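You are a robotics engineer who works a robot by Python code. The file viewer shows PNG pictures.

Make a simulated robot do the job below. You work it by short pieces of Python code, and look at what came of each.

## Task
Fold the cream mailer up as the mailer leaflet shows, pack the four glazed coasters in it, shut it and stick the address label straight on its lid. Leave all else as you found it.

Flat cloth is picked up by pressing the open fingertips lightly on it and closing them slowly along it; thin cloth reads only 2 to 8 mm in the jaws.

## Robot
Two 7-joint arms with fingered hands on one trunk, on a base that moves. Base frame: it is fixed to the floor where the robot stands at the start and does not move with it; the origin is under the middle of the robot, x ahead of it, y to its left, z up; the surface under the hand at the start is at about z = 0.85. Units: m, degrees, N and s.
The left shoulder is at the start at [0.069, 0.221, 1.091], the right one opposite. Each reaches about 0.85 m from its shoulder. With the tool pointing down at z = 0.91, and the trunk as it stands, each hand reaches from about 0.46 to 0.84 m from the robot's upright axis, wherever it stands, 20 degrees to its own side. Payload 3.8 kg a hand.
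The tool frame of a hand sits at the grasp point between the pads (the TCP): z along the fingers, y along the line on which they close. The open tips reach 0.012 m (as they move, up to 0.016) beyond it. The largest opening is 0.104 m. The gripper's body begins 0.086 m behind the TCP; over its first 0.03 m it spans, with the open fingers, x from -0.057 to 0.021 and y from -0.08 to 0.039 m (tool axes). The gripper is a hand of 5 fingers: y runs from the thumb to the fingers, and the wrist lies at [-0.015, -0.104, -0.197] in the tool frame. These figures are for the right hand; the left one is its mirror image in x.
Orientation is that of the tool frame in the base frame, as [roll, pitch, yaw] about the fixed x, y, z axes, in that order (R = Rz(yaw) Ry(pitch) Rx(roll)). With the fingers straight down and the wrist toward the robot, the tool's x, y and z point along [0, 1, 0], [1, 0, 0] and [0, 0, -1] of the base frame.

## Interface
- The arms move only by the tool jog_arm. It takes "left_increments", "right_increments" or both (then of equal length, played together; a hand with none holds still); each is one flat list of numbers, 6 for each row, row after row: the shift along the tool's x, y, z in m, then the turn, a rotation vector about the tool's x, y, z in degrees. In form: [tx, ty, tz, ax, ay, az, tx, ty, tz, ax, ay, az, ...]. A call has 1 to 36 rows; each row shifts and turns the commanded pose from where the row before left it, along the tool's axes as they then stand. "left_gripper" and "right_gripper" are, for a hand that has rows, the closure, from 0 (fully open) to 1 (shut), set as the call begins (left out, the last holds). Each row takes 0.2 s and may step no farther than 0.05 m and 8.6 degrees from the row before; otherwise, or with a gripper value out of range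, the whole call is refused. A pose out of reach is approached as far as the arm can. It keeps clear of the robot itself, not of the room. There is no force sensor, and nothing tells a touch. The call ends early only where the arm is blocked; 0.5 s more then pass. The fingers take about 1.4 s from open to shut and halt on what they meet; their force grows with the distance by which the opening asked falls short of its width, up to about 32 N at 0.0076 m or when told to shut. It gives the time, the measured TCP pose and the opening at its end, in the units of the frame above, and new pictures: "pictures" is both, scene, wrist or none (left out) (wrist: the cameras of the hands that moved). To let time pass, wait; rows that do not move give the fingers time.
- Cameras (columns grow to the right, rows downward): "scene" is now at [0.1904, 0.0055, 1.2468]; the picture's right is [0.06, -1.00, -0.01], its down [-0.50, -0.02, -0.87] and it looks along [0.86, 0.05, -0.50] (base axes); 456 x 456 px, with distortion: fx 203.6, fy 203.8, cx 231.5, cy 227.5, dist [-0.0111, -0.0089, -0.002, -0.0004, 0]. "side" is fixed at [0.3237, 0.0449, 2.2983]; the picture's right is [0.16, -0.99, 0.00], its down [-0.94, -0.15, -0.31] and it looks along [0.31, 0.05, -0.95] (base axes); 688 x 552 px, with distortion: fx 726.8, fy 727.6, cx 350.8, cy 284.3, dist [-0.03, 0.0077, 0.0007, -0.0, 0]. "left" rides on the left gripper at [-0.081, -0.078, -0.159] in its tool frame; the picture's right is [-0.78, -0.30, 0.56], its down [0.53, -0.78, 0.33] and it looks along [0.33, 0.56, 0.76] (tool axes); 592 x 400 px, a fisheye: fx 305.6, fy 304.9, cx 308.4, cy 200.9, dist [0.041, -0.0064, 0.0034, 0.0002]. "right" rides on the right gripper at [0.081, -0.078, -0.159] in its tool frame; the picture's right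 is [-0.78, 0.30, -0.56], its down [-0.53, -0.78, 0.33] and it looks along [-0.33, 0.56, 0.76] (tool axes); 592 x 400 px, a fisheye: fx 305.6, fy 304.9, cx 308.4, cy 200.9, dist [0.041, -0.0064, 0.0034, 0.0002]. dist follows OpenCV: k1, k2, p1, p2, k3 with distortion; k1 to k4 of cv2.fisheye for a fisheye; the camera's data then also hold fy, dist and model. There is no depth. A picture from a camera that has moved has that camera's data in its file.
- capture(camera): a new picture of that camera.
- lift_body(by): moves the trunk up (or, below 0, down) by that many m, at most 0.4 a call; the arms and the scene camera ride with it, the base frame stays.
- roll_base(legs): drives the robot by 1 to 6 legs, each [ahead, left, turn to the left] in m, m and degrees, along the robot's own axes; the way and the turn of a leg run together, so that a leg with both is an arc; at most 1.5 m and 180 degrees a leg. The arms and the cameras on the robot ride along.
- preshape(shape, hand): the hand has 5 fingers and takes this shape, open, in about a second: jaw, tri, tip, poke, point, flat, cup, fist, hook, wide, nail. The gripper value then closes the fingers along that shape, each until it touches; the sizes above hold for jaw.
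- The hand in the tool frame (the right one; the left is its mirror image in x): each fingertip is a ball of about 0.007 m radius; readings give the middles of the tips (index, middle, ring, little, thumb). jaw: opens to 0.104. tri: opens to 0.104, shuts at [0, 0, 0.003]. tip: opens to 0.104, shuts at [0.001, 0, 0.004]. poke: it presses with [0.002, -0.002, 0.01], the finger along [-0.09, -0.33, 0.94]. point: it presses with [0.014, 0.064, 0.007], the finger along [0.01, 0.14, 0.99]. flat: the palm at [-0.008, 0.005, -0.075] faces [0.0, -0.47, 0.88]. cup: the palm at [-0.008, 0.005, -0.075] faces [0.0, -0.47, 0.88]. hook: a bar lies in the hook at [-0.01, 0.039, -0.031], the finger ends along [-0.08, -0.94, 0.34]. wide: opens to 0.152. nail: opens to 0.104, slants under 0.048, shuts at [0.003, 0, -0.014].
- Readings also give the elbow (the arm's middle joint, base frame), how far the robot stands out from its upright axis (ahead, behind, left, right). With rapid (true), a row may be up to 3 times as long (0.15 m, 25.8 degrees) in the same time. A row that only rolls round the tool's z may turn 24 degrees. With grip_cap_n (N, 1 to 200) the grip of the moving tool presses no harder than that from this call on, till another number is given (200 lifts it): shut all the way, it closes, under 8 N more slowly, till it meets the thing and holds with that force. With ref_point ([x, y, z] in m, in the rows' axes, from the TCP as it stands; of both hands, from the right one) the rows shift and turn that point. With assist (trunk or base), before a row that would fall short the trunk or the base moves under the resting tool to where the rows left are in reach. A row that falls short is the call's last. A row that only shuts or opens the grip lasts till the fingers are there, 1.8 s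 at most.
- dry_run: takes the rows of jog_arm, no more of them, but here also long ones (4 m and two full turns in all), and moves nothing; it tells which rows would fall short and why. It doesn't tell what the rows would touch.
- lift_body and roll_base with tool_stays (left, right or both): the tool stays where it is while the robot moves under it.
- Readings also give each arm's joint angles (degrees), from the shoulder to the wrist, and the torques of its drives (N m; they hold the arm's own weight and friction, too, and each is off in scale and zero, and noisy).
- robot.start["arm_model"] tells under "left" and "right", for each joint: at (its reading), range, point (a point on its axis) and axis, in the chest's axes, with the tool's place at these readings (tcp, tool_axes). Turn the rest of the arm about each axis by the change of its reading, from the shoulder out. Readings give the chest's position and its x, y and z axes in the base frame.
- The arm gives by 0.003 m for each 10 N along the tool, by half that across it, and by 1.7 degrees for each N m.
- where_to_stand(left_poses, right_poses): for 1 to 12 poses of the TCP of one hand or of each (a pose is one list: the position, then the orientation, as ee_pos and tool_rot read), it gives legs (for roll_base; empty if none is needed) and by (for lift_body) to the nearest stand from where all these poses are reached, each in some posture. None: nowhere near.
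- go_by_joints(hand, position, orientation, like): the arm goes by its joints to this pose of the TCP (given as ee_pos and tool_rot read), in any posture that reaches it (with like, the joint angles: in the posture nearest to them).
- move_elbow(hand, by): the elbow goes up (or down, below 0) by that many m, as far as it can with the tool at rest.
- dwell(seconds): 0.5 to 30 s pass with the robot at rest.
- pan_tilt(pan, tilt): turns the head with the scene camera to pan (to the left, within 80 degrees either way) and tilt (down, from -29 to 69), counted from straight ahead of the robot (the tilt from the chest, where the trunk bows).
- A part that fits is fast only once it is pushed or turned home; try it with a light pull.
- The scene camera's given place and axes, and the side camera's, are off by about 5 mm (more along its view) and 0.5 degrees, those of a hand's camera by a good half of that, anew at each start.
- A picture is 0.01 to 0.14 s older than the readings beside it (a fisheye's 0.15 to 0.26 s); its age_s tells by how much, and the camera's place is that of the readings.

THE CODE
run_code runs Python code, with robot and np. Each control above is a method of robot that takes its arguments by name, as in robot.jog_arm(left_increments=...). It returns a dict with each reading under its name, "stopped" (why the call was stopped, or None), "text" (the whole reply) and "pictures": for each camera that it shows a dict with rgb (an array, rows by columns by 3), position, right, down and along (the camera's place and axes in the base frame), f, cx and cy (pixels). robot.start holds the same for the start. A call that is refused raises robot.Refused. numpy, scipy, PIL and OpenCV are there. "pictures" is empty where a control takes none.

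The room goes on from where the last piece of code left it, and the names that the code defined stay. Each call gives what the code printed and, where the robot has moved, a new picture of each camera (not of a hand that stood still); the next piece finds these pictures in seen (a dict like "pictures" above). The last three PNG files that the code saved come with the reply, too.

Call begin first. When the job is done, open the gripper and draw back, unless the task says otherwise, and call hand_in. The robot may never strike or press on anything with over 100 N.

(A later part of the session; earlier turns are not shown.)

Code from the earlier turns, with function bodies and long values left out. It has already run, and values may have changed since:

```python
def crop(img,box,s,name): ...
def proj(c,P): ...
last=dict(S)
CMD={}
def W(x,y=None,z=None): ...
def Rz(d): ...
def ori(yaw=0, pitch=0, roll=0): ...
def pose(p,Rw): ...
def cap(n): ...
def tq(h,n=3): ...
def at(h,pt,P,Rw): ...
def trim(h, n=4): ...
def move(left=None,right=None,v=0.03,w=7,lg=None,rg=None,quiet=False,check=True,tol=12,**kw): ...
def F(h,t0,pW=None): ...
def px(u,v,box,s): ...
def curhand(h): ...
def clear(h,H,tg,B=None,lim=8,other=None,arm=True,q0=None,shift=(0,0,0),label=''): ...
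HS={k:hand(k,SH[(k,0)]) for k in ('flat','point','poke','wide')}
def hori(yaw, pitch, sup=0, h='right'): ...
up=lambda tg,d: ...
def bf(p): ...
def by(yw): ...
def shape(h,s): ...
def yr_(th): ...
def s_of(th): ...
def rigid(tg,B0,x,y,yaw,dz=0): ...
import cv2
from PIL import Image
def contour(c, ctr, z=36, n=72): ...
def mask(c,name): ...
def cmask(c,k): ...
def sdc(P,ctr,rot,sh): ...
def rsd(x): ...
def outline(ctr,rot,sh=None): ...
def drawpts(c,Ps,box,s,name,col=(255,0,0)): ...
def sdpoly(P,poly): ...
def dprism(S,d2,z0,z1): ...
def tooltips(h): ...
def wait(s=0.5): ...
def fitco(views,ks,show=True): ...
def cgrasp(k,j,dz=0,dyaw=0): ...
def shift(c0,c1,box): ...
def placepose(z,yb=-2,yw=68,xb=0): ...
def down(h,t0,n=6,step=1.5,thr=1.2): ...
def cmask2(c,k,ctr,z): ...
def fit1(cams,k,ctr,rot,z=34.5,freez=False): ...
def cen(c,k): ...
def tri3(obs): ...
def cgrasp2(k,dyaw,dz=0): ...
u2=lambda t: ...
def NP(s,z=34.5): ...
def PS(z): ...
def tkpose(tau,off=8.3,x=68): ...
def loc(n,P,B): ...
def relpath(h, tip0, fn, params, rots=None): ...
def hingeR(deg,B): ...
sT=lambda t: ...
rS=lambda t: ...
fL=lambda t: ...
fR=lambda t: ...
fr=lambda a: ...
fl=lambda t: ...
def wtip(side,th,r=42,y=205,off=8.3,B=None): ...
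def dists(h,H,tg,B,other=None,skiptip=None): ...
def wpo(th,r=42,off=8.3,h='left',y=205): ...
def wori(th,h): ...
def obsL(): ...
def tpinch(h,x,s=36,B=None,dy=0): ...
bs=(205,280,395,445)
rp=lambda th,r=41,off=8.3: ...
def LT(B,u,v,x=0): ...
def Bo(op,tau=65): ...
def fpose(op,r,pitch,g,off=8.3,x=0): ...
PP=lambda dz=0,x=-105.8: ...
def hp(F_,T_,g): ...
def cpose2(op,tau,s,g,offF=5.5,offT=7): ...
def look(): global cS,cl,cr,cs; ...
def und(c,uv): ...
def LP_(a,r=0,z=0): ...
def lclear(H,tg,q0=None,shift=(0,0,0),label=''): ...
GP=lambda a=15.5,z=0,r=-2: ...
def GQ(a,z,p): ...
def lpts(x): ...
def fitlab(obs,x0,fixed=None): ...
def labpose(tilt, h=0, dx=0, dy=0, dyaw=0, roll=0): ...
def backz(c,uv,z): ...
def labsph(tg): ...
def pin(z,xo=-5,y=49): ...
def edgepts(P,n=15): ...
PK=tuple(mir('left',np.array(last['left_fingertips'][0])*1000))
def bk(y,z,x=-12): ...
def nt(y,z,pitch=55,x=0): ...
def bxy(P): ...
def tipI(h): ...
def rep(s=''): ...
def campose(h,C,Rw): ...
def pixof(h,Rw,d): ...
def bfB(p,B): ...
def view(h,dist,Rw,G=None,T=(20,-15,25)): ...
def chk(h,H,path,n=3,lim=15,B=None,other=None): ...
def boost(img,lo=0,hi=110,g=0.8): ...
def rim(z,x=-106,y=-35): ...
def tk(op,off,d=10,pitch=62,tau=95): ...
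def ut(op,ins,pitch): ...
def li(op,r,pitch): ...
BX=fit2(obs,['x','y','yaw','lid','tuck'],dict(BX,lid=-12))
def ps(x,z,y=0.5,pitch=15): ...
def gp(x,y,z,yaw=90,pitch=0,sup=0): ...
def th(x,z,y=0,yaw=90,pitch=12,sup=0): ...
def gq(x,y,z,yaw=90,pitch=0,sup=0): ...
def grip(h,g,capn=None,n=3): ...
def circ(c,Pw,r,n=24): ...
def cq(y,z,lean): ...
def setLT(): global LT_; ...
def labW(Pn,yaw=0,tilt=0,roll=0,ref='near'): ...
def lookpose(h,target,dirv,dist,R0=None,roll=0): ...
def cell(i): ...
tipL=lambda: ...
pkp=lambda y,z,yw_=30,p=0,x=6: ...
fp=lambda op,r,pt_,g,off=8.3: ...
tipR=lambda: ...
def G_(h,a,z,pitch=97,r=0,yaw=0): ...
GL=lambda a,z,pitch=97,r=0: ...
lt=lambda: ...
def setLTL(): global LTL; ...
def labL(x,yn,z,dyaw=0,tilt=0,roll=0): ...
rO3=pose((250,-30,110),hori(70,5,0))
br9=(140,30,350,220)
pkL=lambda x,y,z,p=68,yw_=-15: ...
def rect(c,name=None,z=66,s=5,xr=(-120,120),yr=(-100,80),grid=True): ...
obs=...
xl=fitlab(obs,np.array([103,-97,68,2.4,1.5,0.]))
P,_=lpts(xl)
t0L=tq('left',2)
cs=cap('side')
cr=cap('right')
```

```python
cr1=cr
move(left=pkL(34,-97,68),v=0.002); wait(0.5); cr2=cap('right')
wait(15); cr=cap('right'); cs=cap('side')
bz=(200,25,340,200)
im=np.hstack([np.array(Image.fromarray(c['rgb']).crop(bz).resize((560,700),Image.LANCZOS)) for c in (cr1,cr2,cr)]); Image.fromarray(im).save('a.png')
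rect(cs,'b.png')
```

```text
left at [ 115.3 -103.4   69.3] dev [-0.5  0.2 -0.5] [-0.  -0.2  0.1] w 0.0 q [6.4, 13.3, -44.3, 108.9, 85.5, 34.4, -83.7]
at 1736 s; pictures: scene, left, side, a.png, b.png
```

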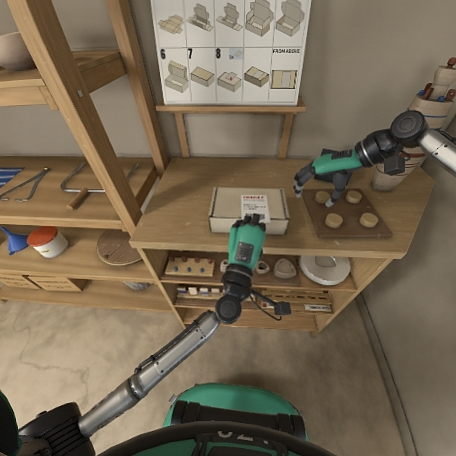

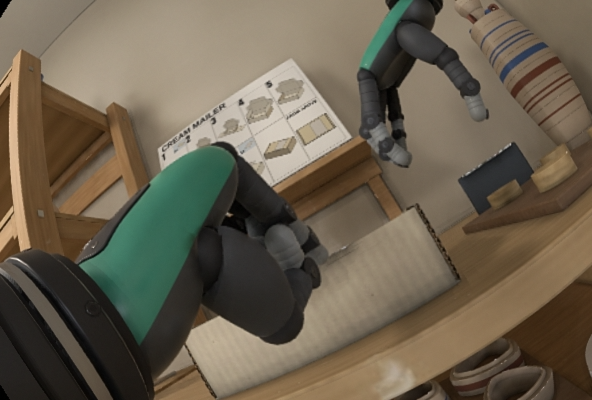

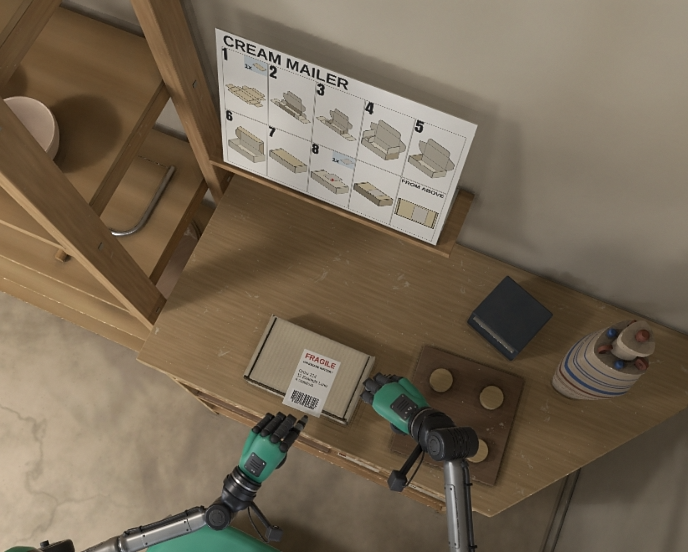

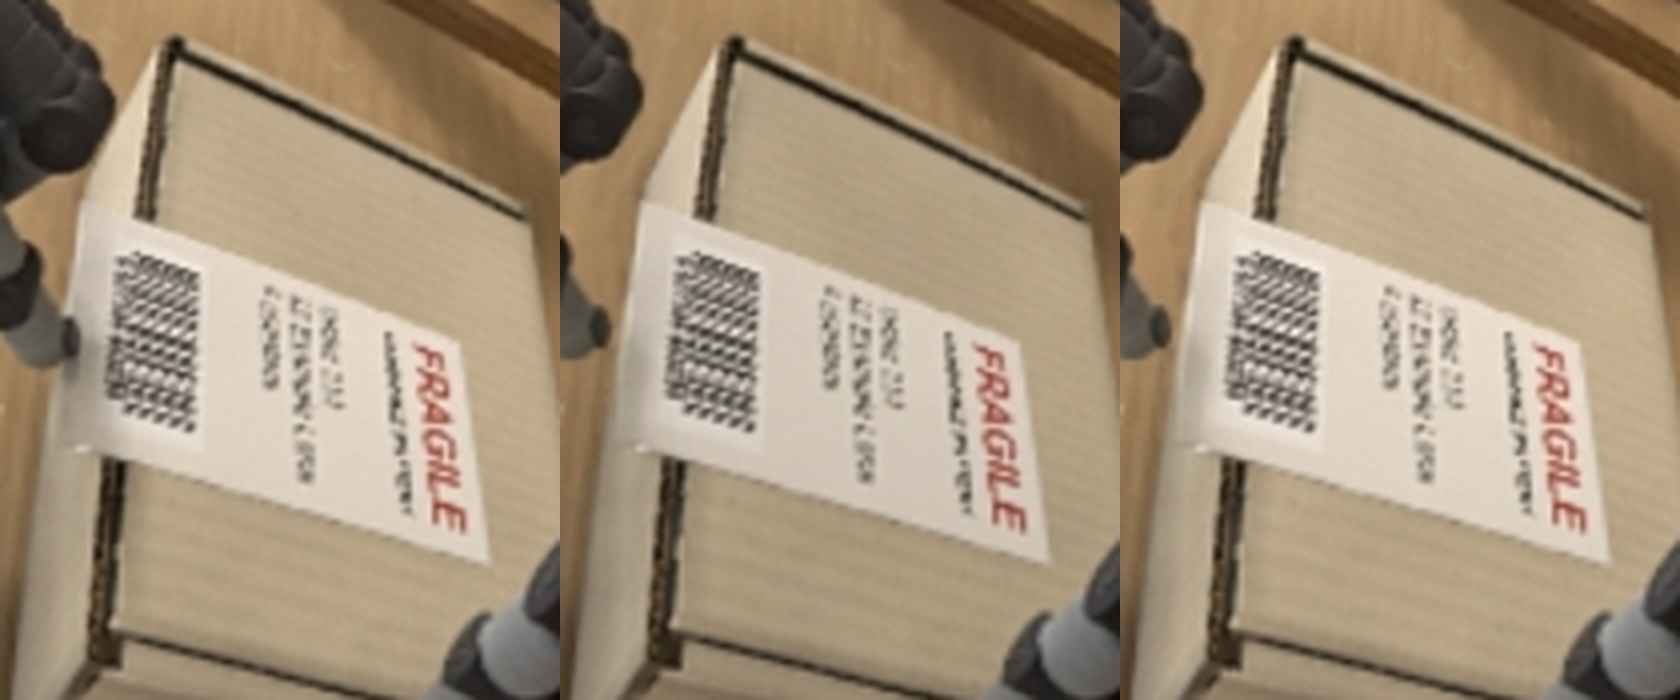

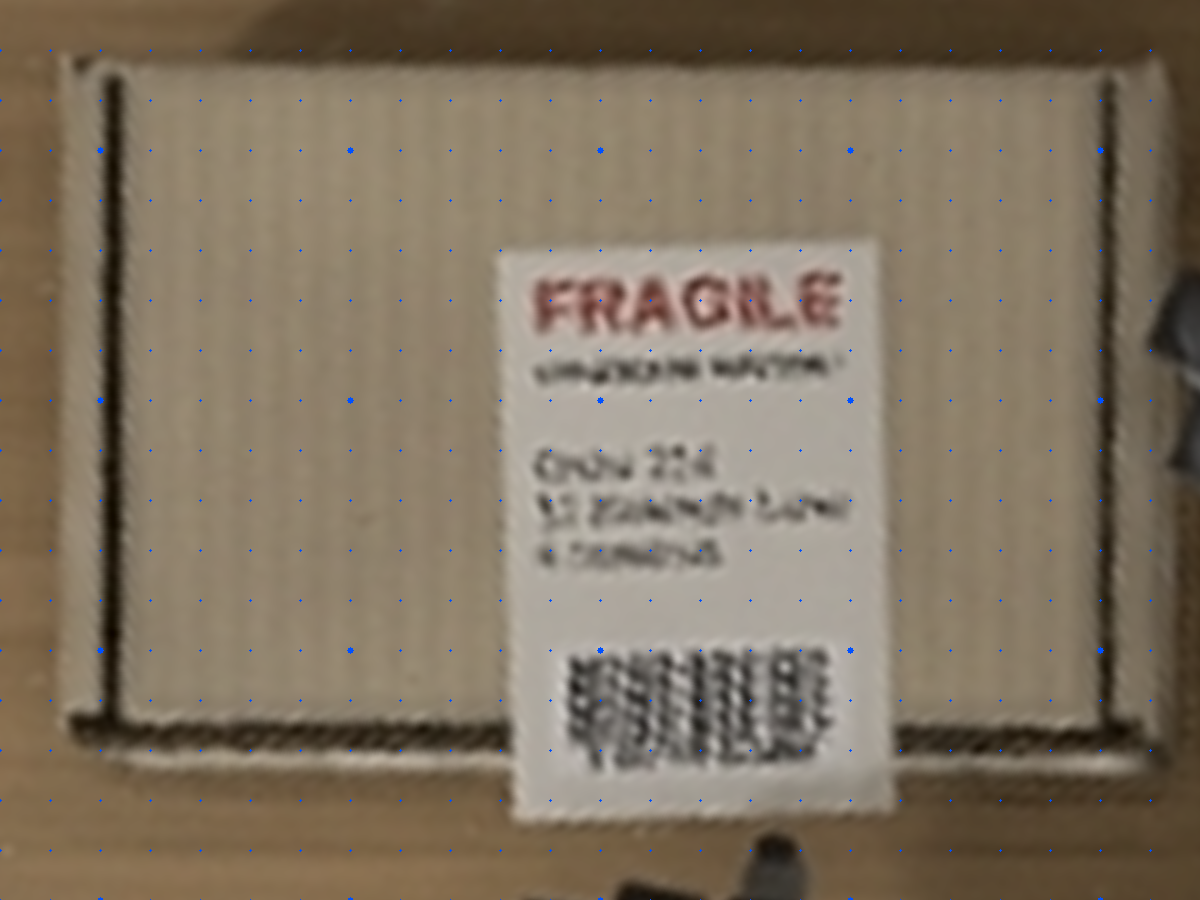

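```python
move(left=[pkL(21,-99,67),pkL(21,-94,67)],v=0.002); wait(0.5); t0L=tq('left',3); print(bxy(tipI('left')))
for y in (-91,-89,-87,-85.5):
    move(left=pkL(21,y,67),v=0.001,quiet=True); print(bxy(tipI('left')),F('left',t0L,tipI('left')))
wait(0.5)
cs=cap('side'); cl=cap('left'); cr=cap('right'); cS=cap('scene')
rect(cr,'a.png'); rect(cs,'b.png'); crop(cr['rgb'],br9,5.5,'c.png')
```

```text
left at [ 103.5 -101.3   68.7] dev [ 0.8 -0.1 -0.1] [-0.  -0.2  0.1] w 0.0 q [5.9, 15.2, -43.1, 109.8, 85.8, 33.8, -82.4]
[ 22.4 -93.9  67.6]
[ 21.2 -91.3  68. ] [-0.3 -0.7 -0.4]
[ 22.4 -87.9  67.4] [-0.3 -0.9 -0.3]
[ 23.2 -86.2  66.9] [-0.6 -1.5 -0.2]
[ 21.4 -85.   67.5] [-0.  -0.4 -0.5]
at 1744 s; pictures: scene, left, side, a.png, b.png, c.png
```

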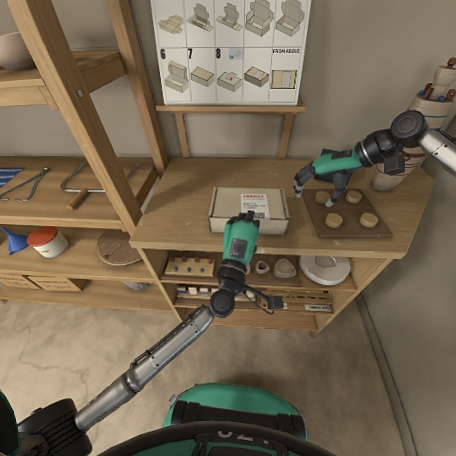

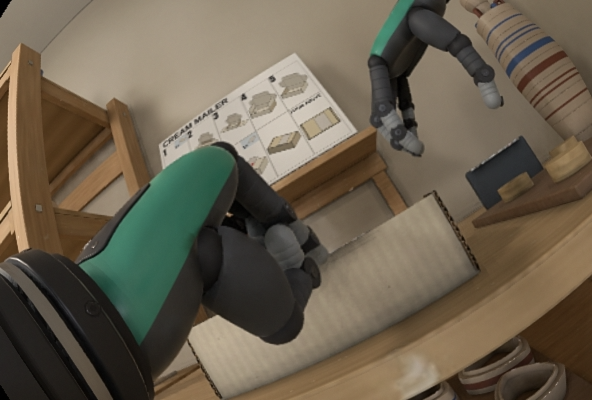

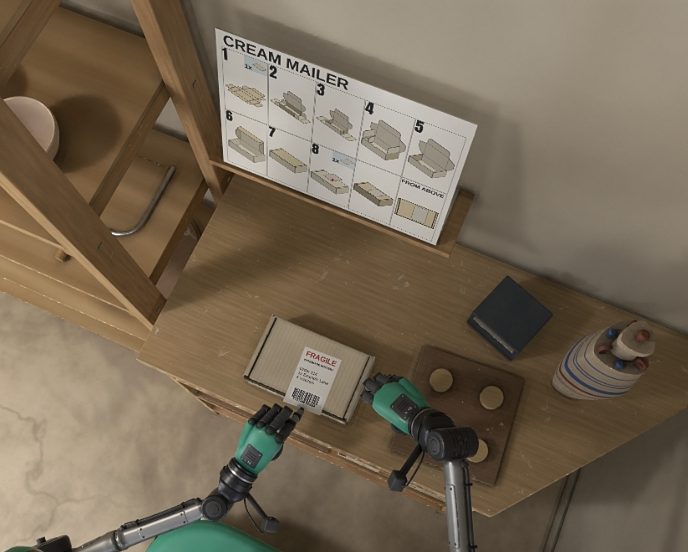

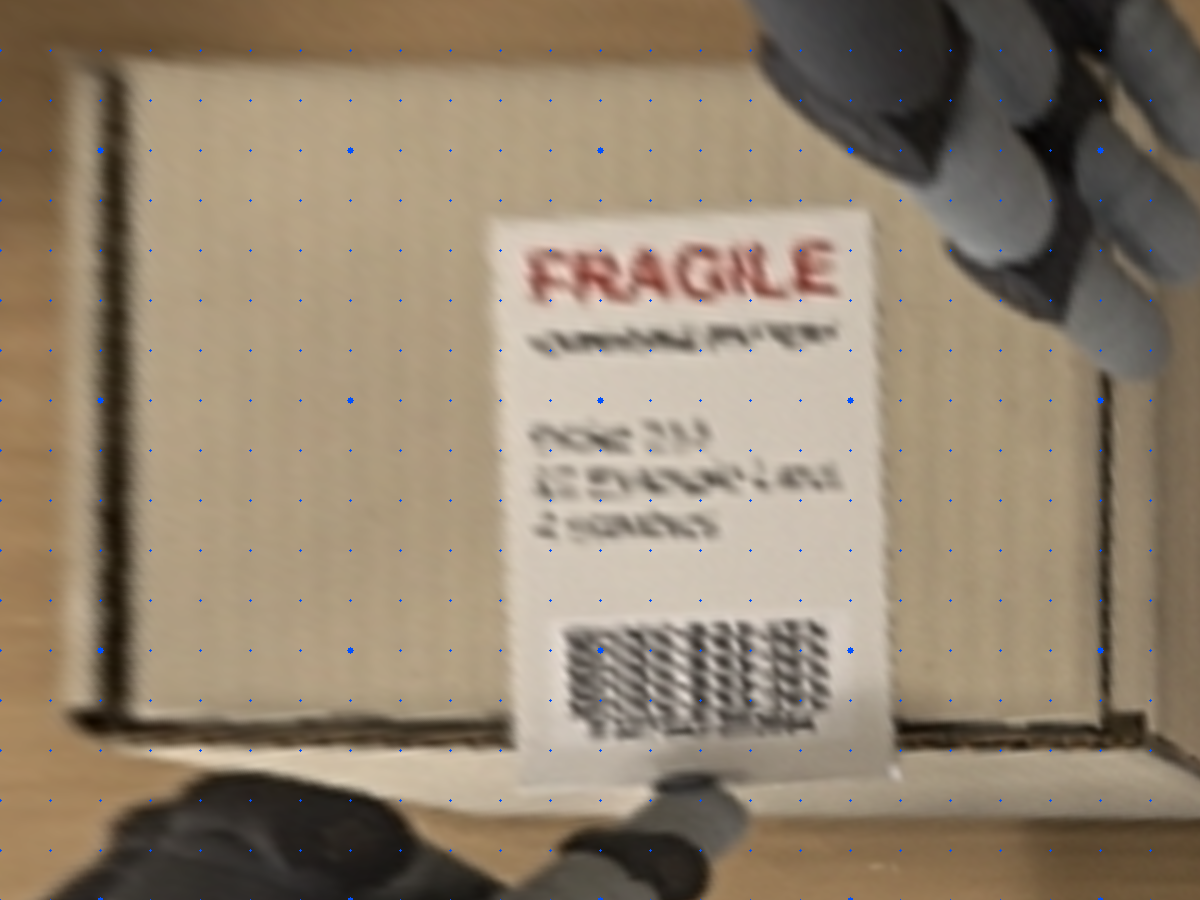

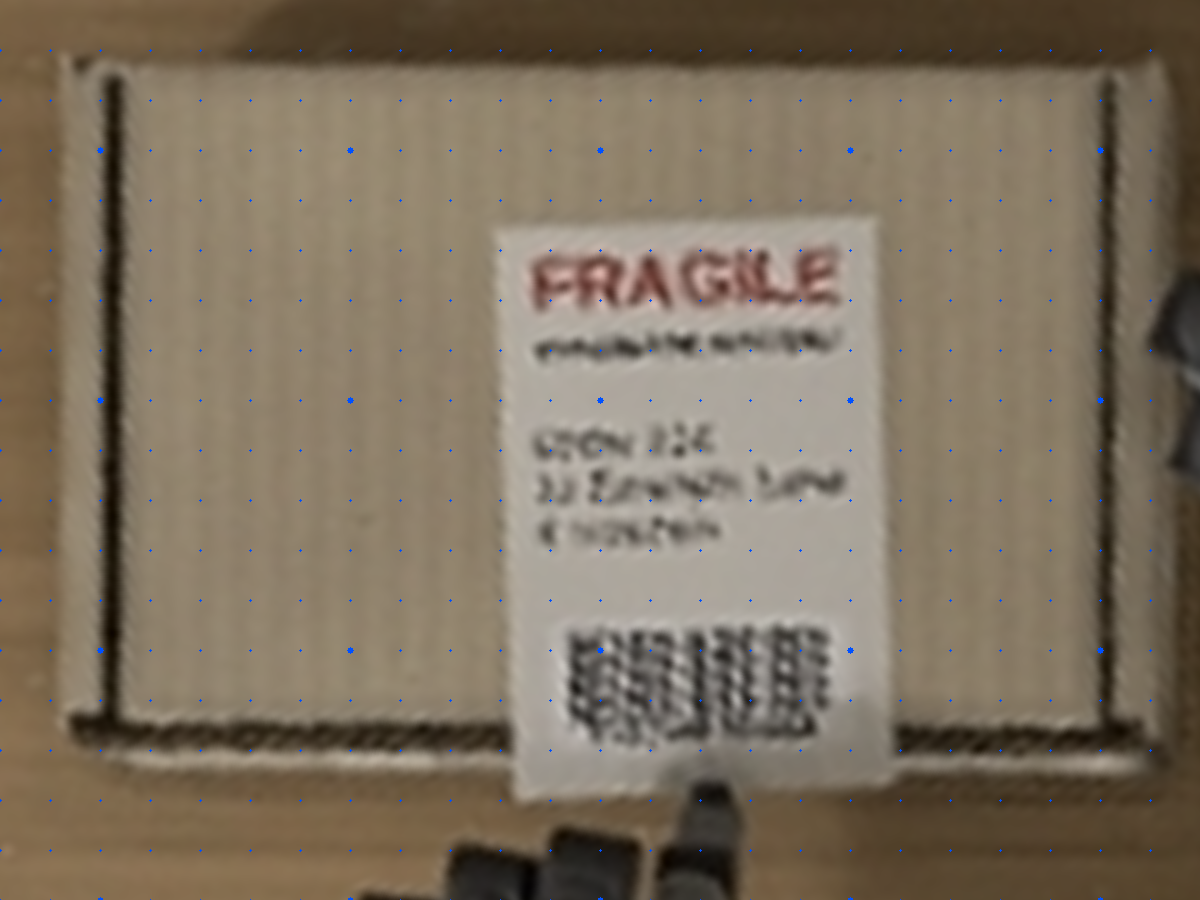

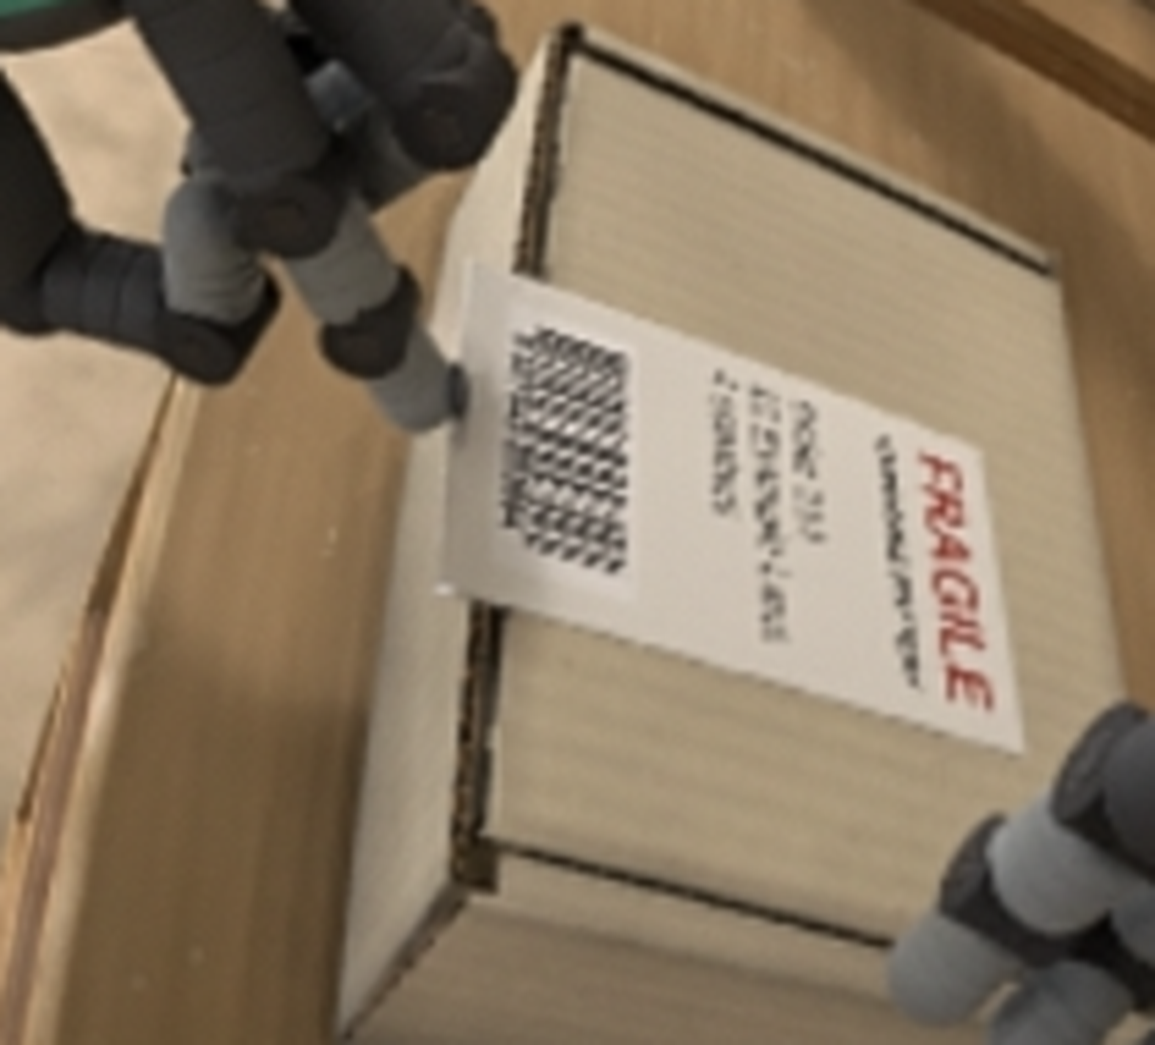

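```python
move(left=[pkL(21,-90,67),pkL(23.5,-90,67)],v=0.002); t0L=tq('left',3)
for y in (-86,-83,-80,-77.5):
    move(left=pkL(23.5,y,67),v=0.001,quiet=True); print(bxy(tipI('left')),F('left',t0L,tipI('left')))
move(left=pkL(23.5,-84,67),v=0.002)
move(left=pkL(2,-84,68),v=0.005); wait(0.5); print(bxy(tipI('left')))
cs=cap('side'); cl=cap('left'); cr=cap('right'); cS=cap('scene')
rect(cr,'a.png'); rect(cs,'b.png'); crop(cr['rgb'],br9,5.5,'c.png')
```

```text
left at [105.  -94.4  68.6] dev [-0.   2.7 -0.2] [-0.1 -0.1  0.2] w 0.0 q [6.7, 14.4, -43.0, 108.7, 85.9, 33.4, -82.4]
[ 23.6 -85.5  68. ] [-0.3 -0.6  0.5]
[ 24.6 -81.9  68.4] [-0.1 -0.5 -0.5]
[ 24.7 -77.7  67.7] [-0.9 -2.1 -0.3]
[ 23.6 -76.9  65.7] [ 0.1 -1.6  0.2]
left at [103.5 -90.2  67.7] dev [-1.3  0.9 -1.1] [-0.1 -0.1  0.2] w 0.0 q [7.3, 14.0, -42.5, 108.0, 86.0, 32.9, -82.1]
left at [ 81.4 -90.8  70.1] dev [-1.9  1.2  0.3] [-0.1 -0.1  0.2] w 0.0 q [6.5, 17.9, -41.2, 110.5, 87.7, 32.6, -81.0]
[  1.3 -82.6  69.9]
at 1753 s; pictures: scene, left, side, a.png, b.png, c.png
```

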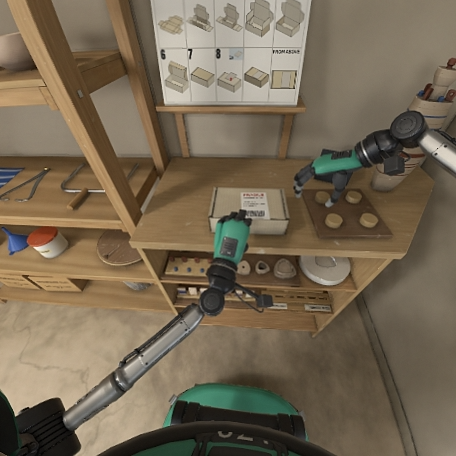

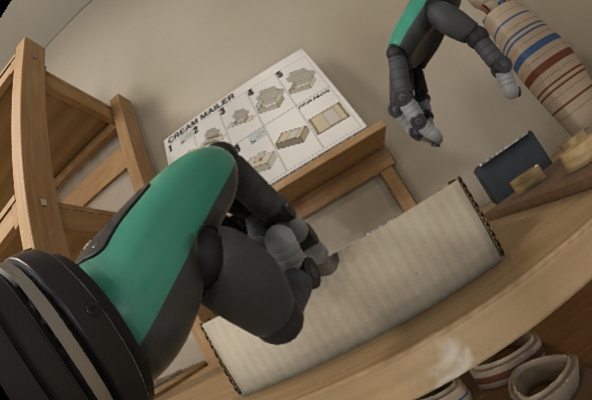

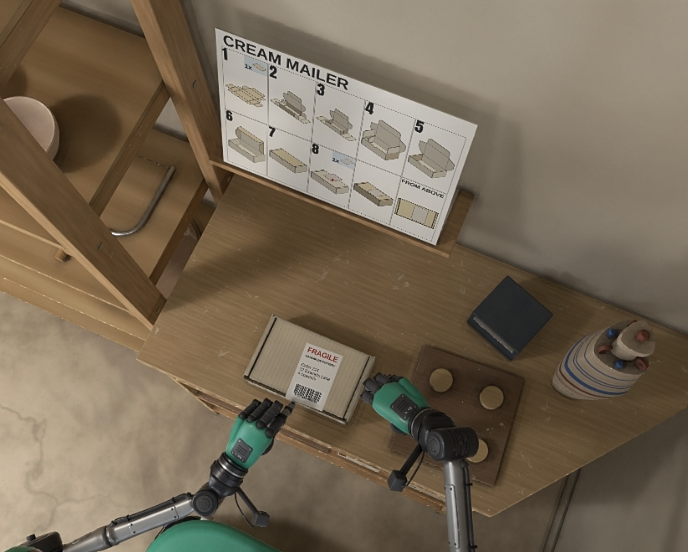

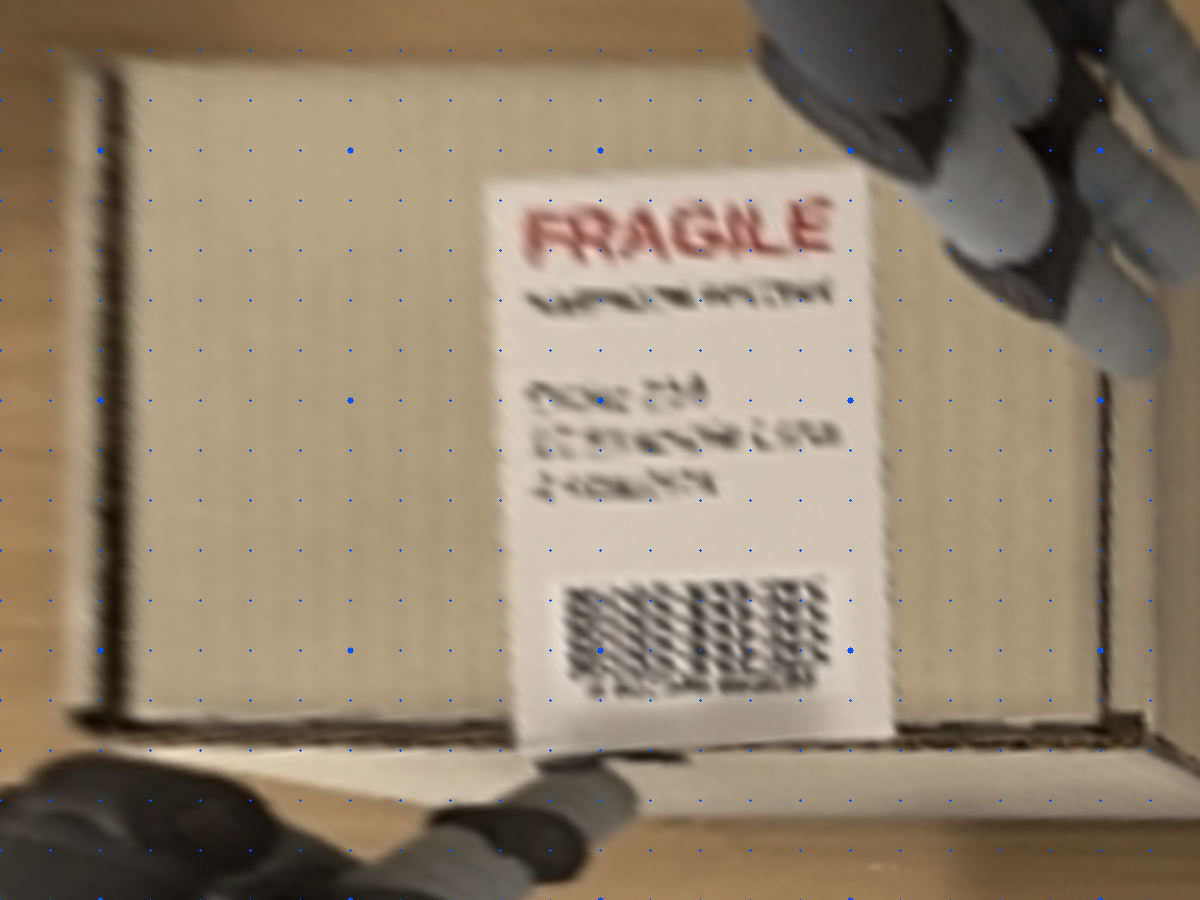

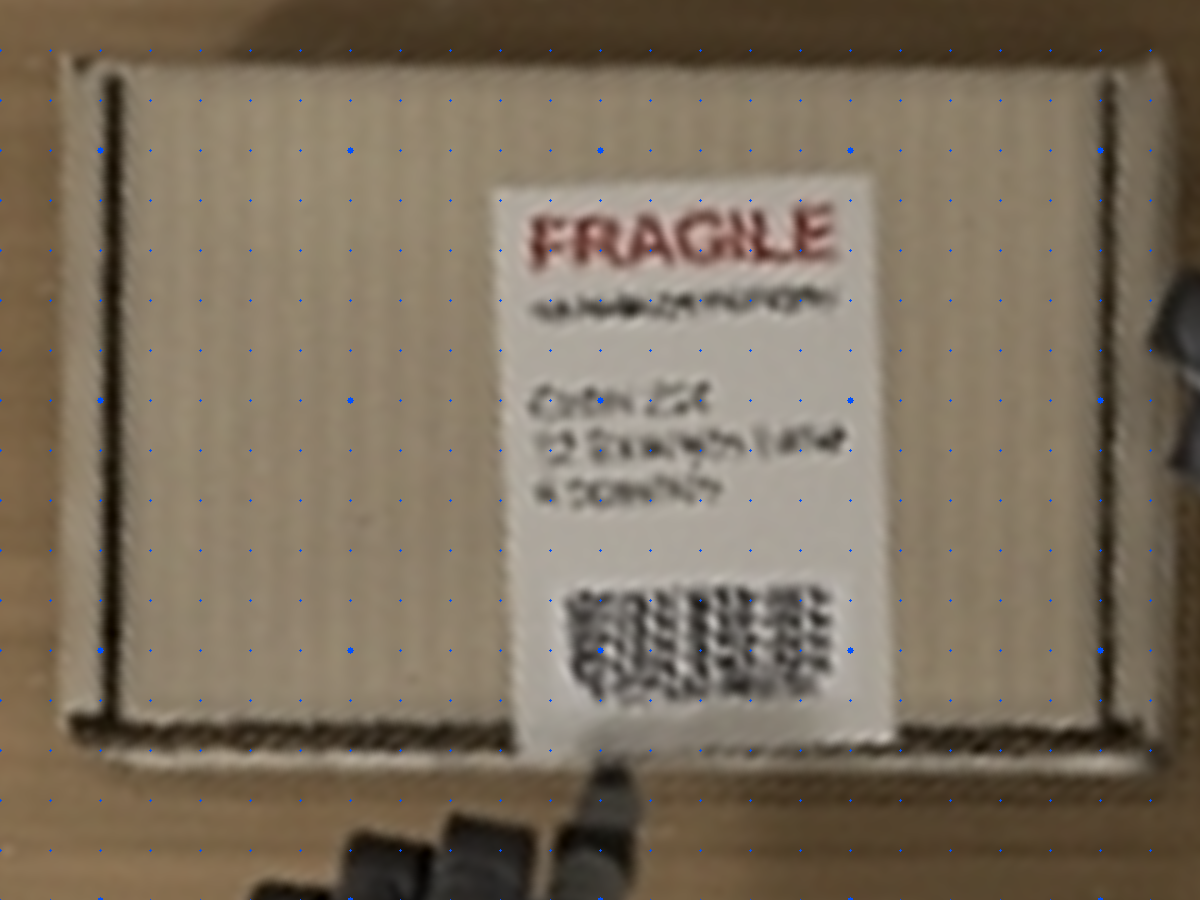

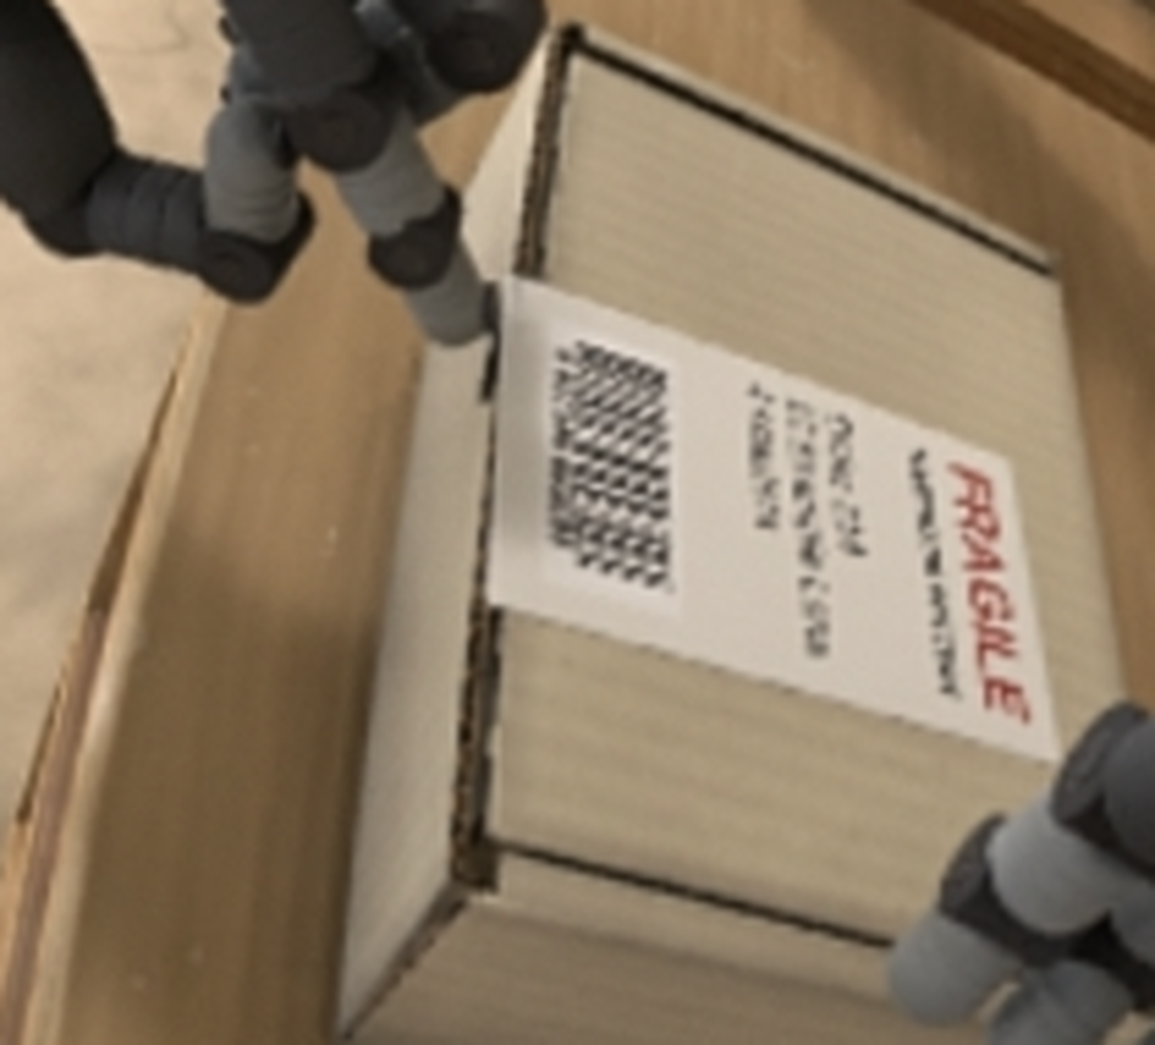

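```python
move(left=pkL(2.5,-81,67),v=0.002); t0L=tq('left',3)
for y in (-78,-75.5,-73.5,-72):
    move(left=pkL(2.5,y,67),v=0.001,quiet=True); print(bxy(tipI('left')),F('left',t0L,tipI('left')))
wait(0.5)
cs=cap('side'); cl=cap('left'); cr=cap('right'); cS=cap('scene')
br10=(190,40,290,200)
rect(cr,'a.png'); rect(cs,'b.png'); crop(cr['rgb'],br9,5.5,'c.png')
```

```text
left at [ 83.  -87.5  69.6] dev [-0.7  1.5  0.8] [-0.  -0.2  0.3] w 0.0 q [6.9, 17.6, -41.2, 109.9, 87.6, 32.6, -80.8]
[  2.6 -76.   68.9] [-0.3 -0.7 -0.2]
[  2.  -74.6  70.2] [-0.5 -1.1 -0.1]
[  2.2 -70.3  69.7] [-0.8 -2.1  0.1]
[  3.  -71.6  69.8] [-0.  -0.3 -0.5]
at 1759 s; pictures: scene, left, side, a.png, b.png, c.png
```

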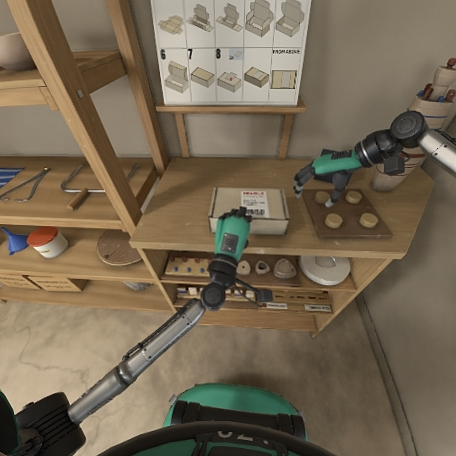

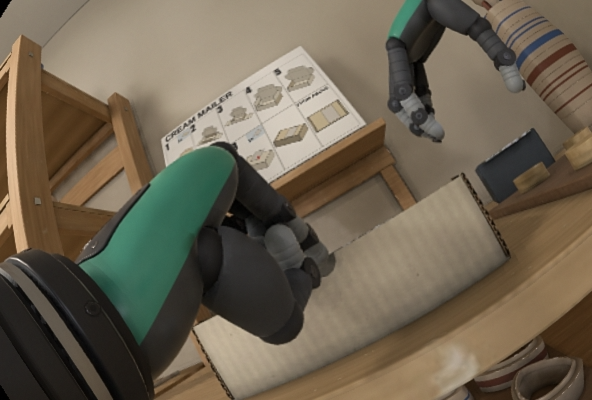

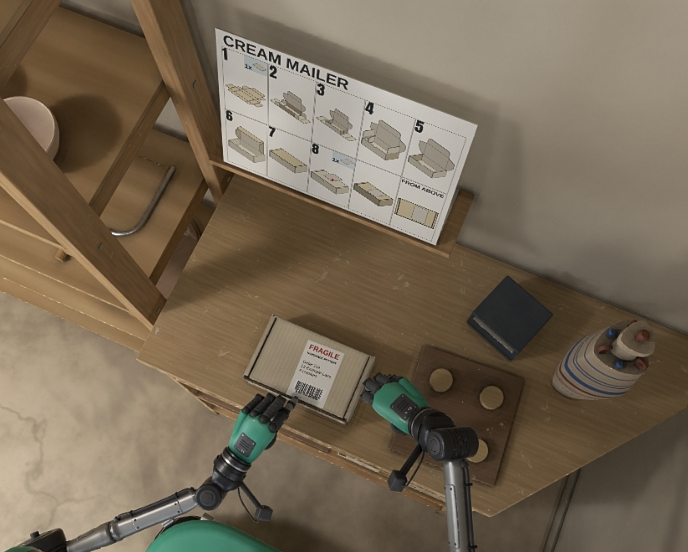

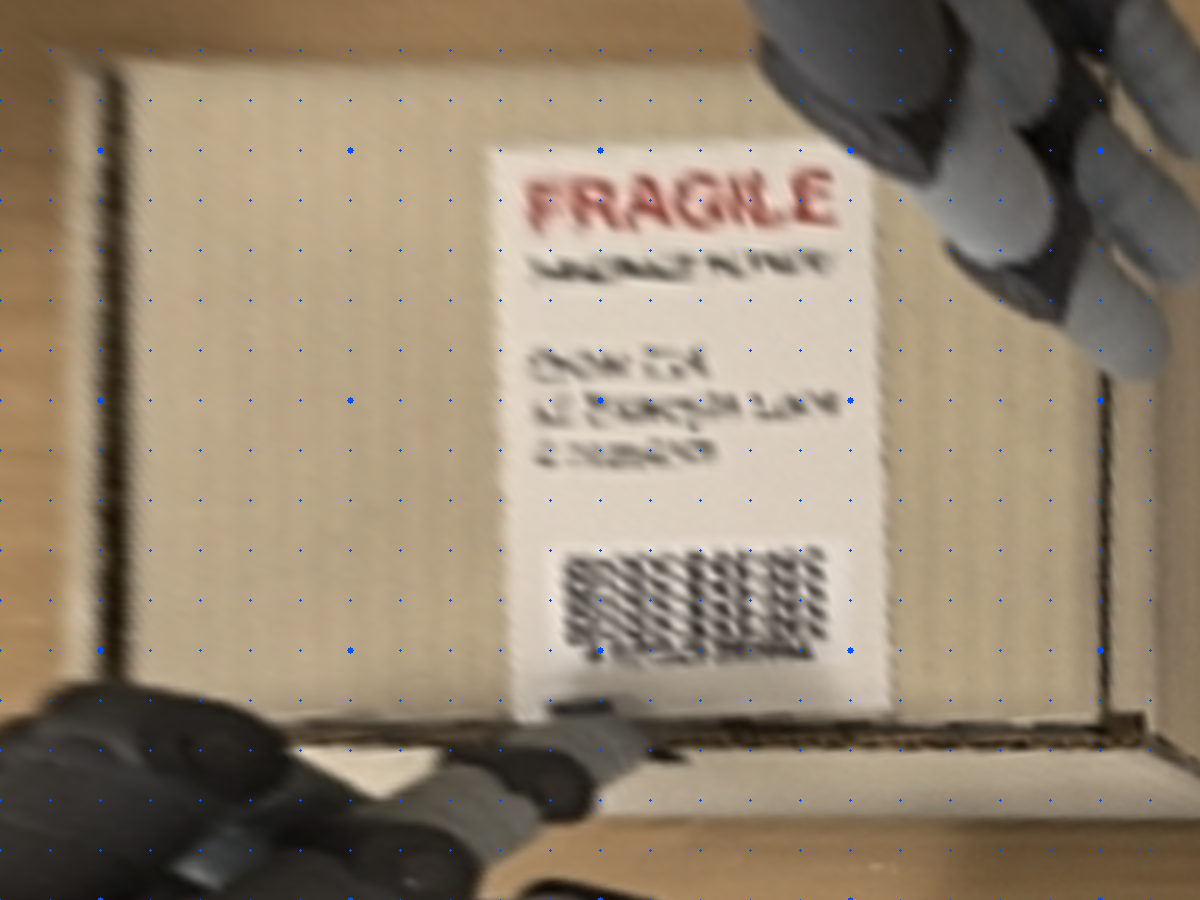

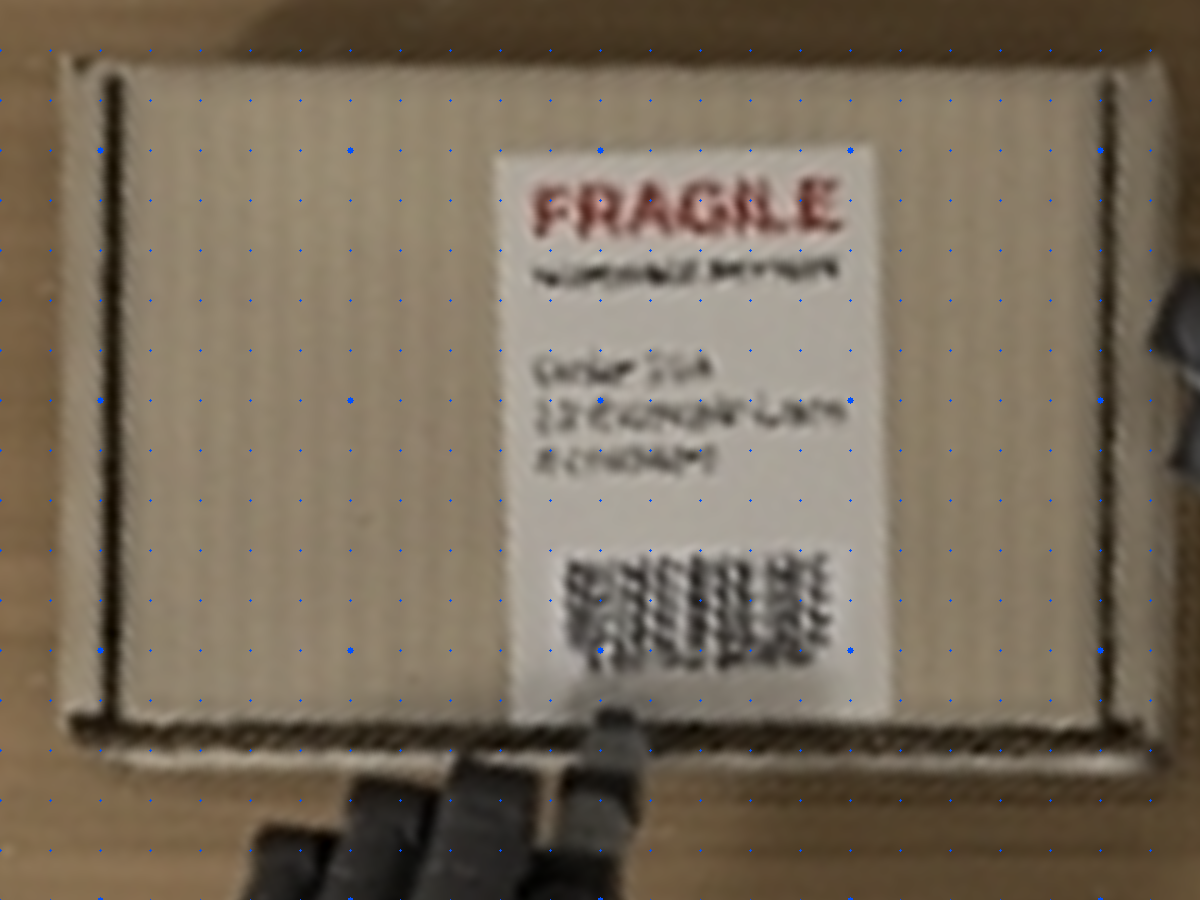

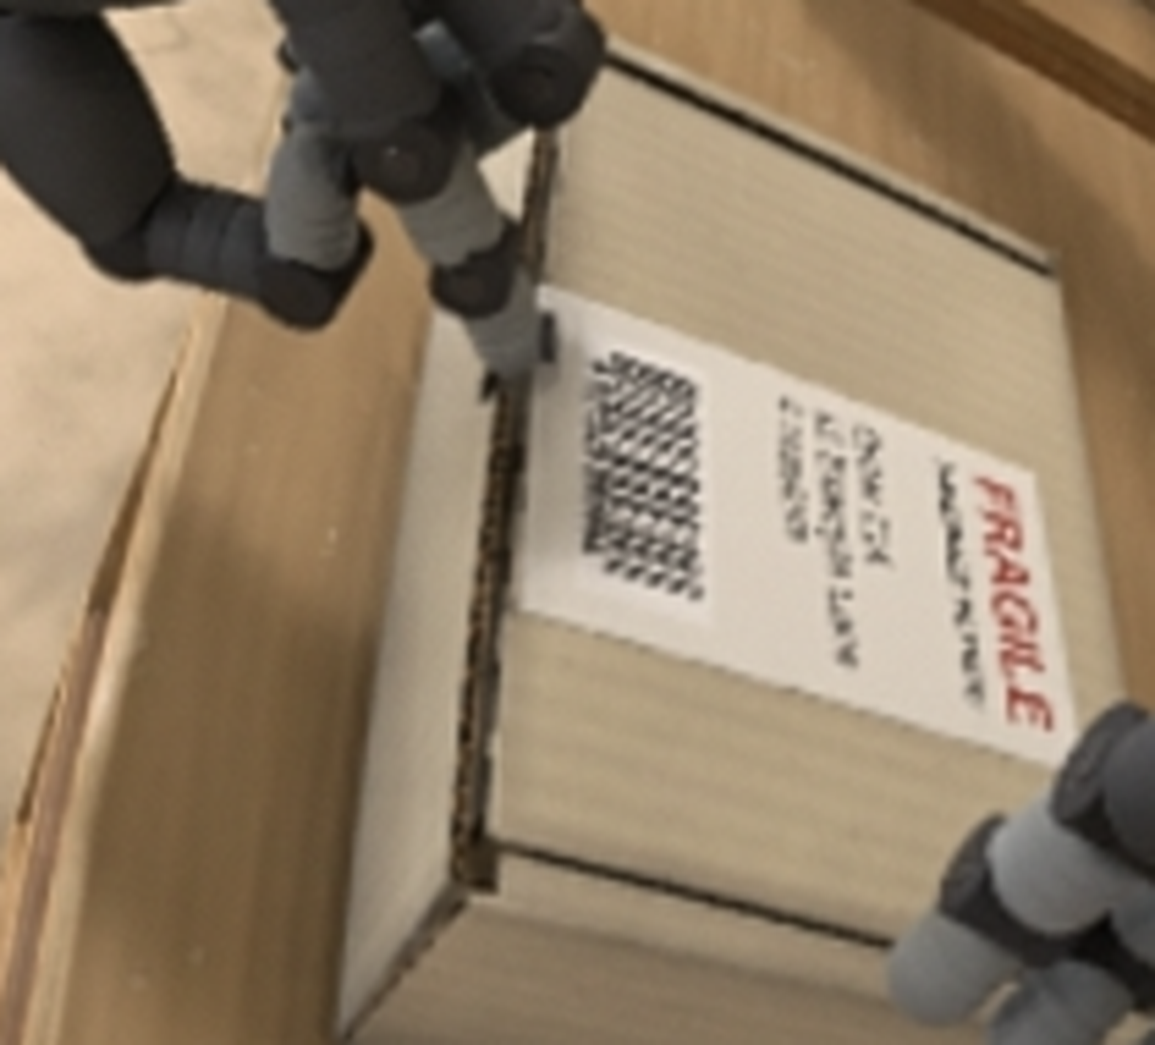

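```python
for y,z in [(-70.5,68),(-68.5,69),(-66.5,69.6),(-64.5,69.8)]:
    move(left=pkL(2.5,y,z),v=0.001,quiet=True); print(bxy(tipI('left')),F('left',t0L,tipI('left')))
wait(0.5)
cs=cap('side'); cl=cap('left'); cr=cap('right'); cS=cap('scene')
rect(cr,'a.png'); rect(cs,'b.png'); crop(cr['rgb'],br9,5.5,'c.png')
```

```text
[  1.8 -69.5  68.1] [-1.  -2.9  0.4]
[  3.6 -68.7  69.2] [-0.6 -2.3  0.1]
[  4.1 -64.7  70.2] [-0.1 -1.7  0.9]
[  2.7 -63.6  69.3] [-0.5 -1.4 -0.2]
at 1763 s; pictures: scene, left, side, a.png, b.png, c.png
```

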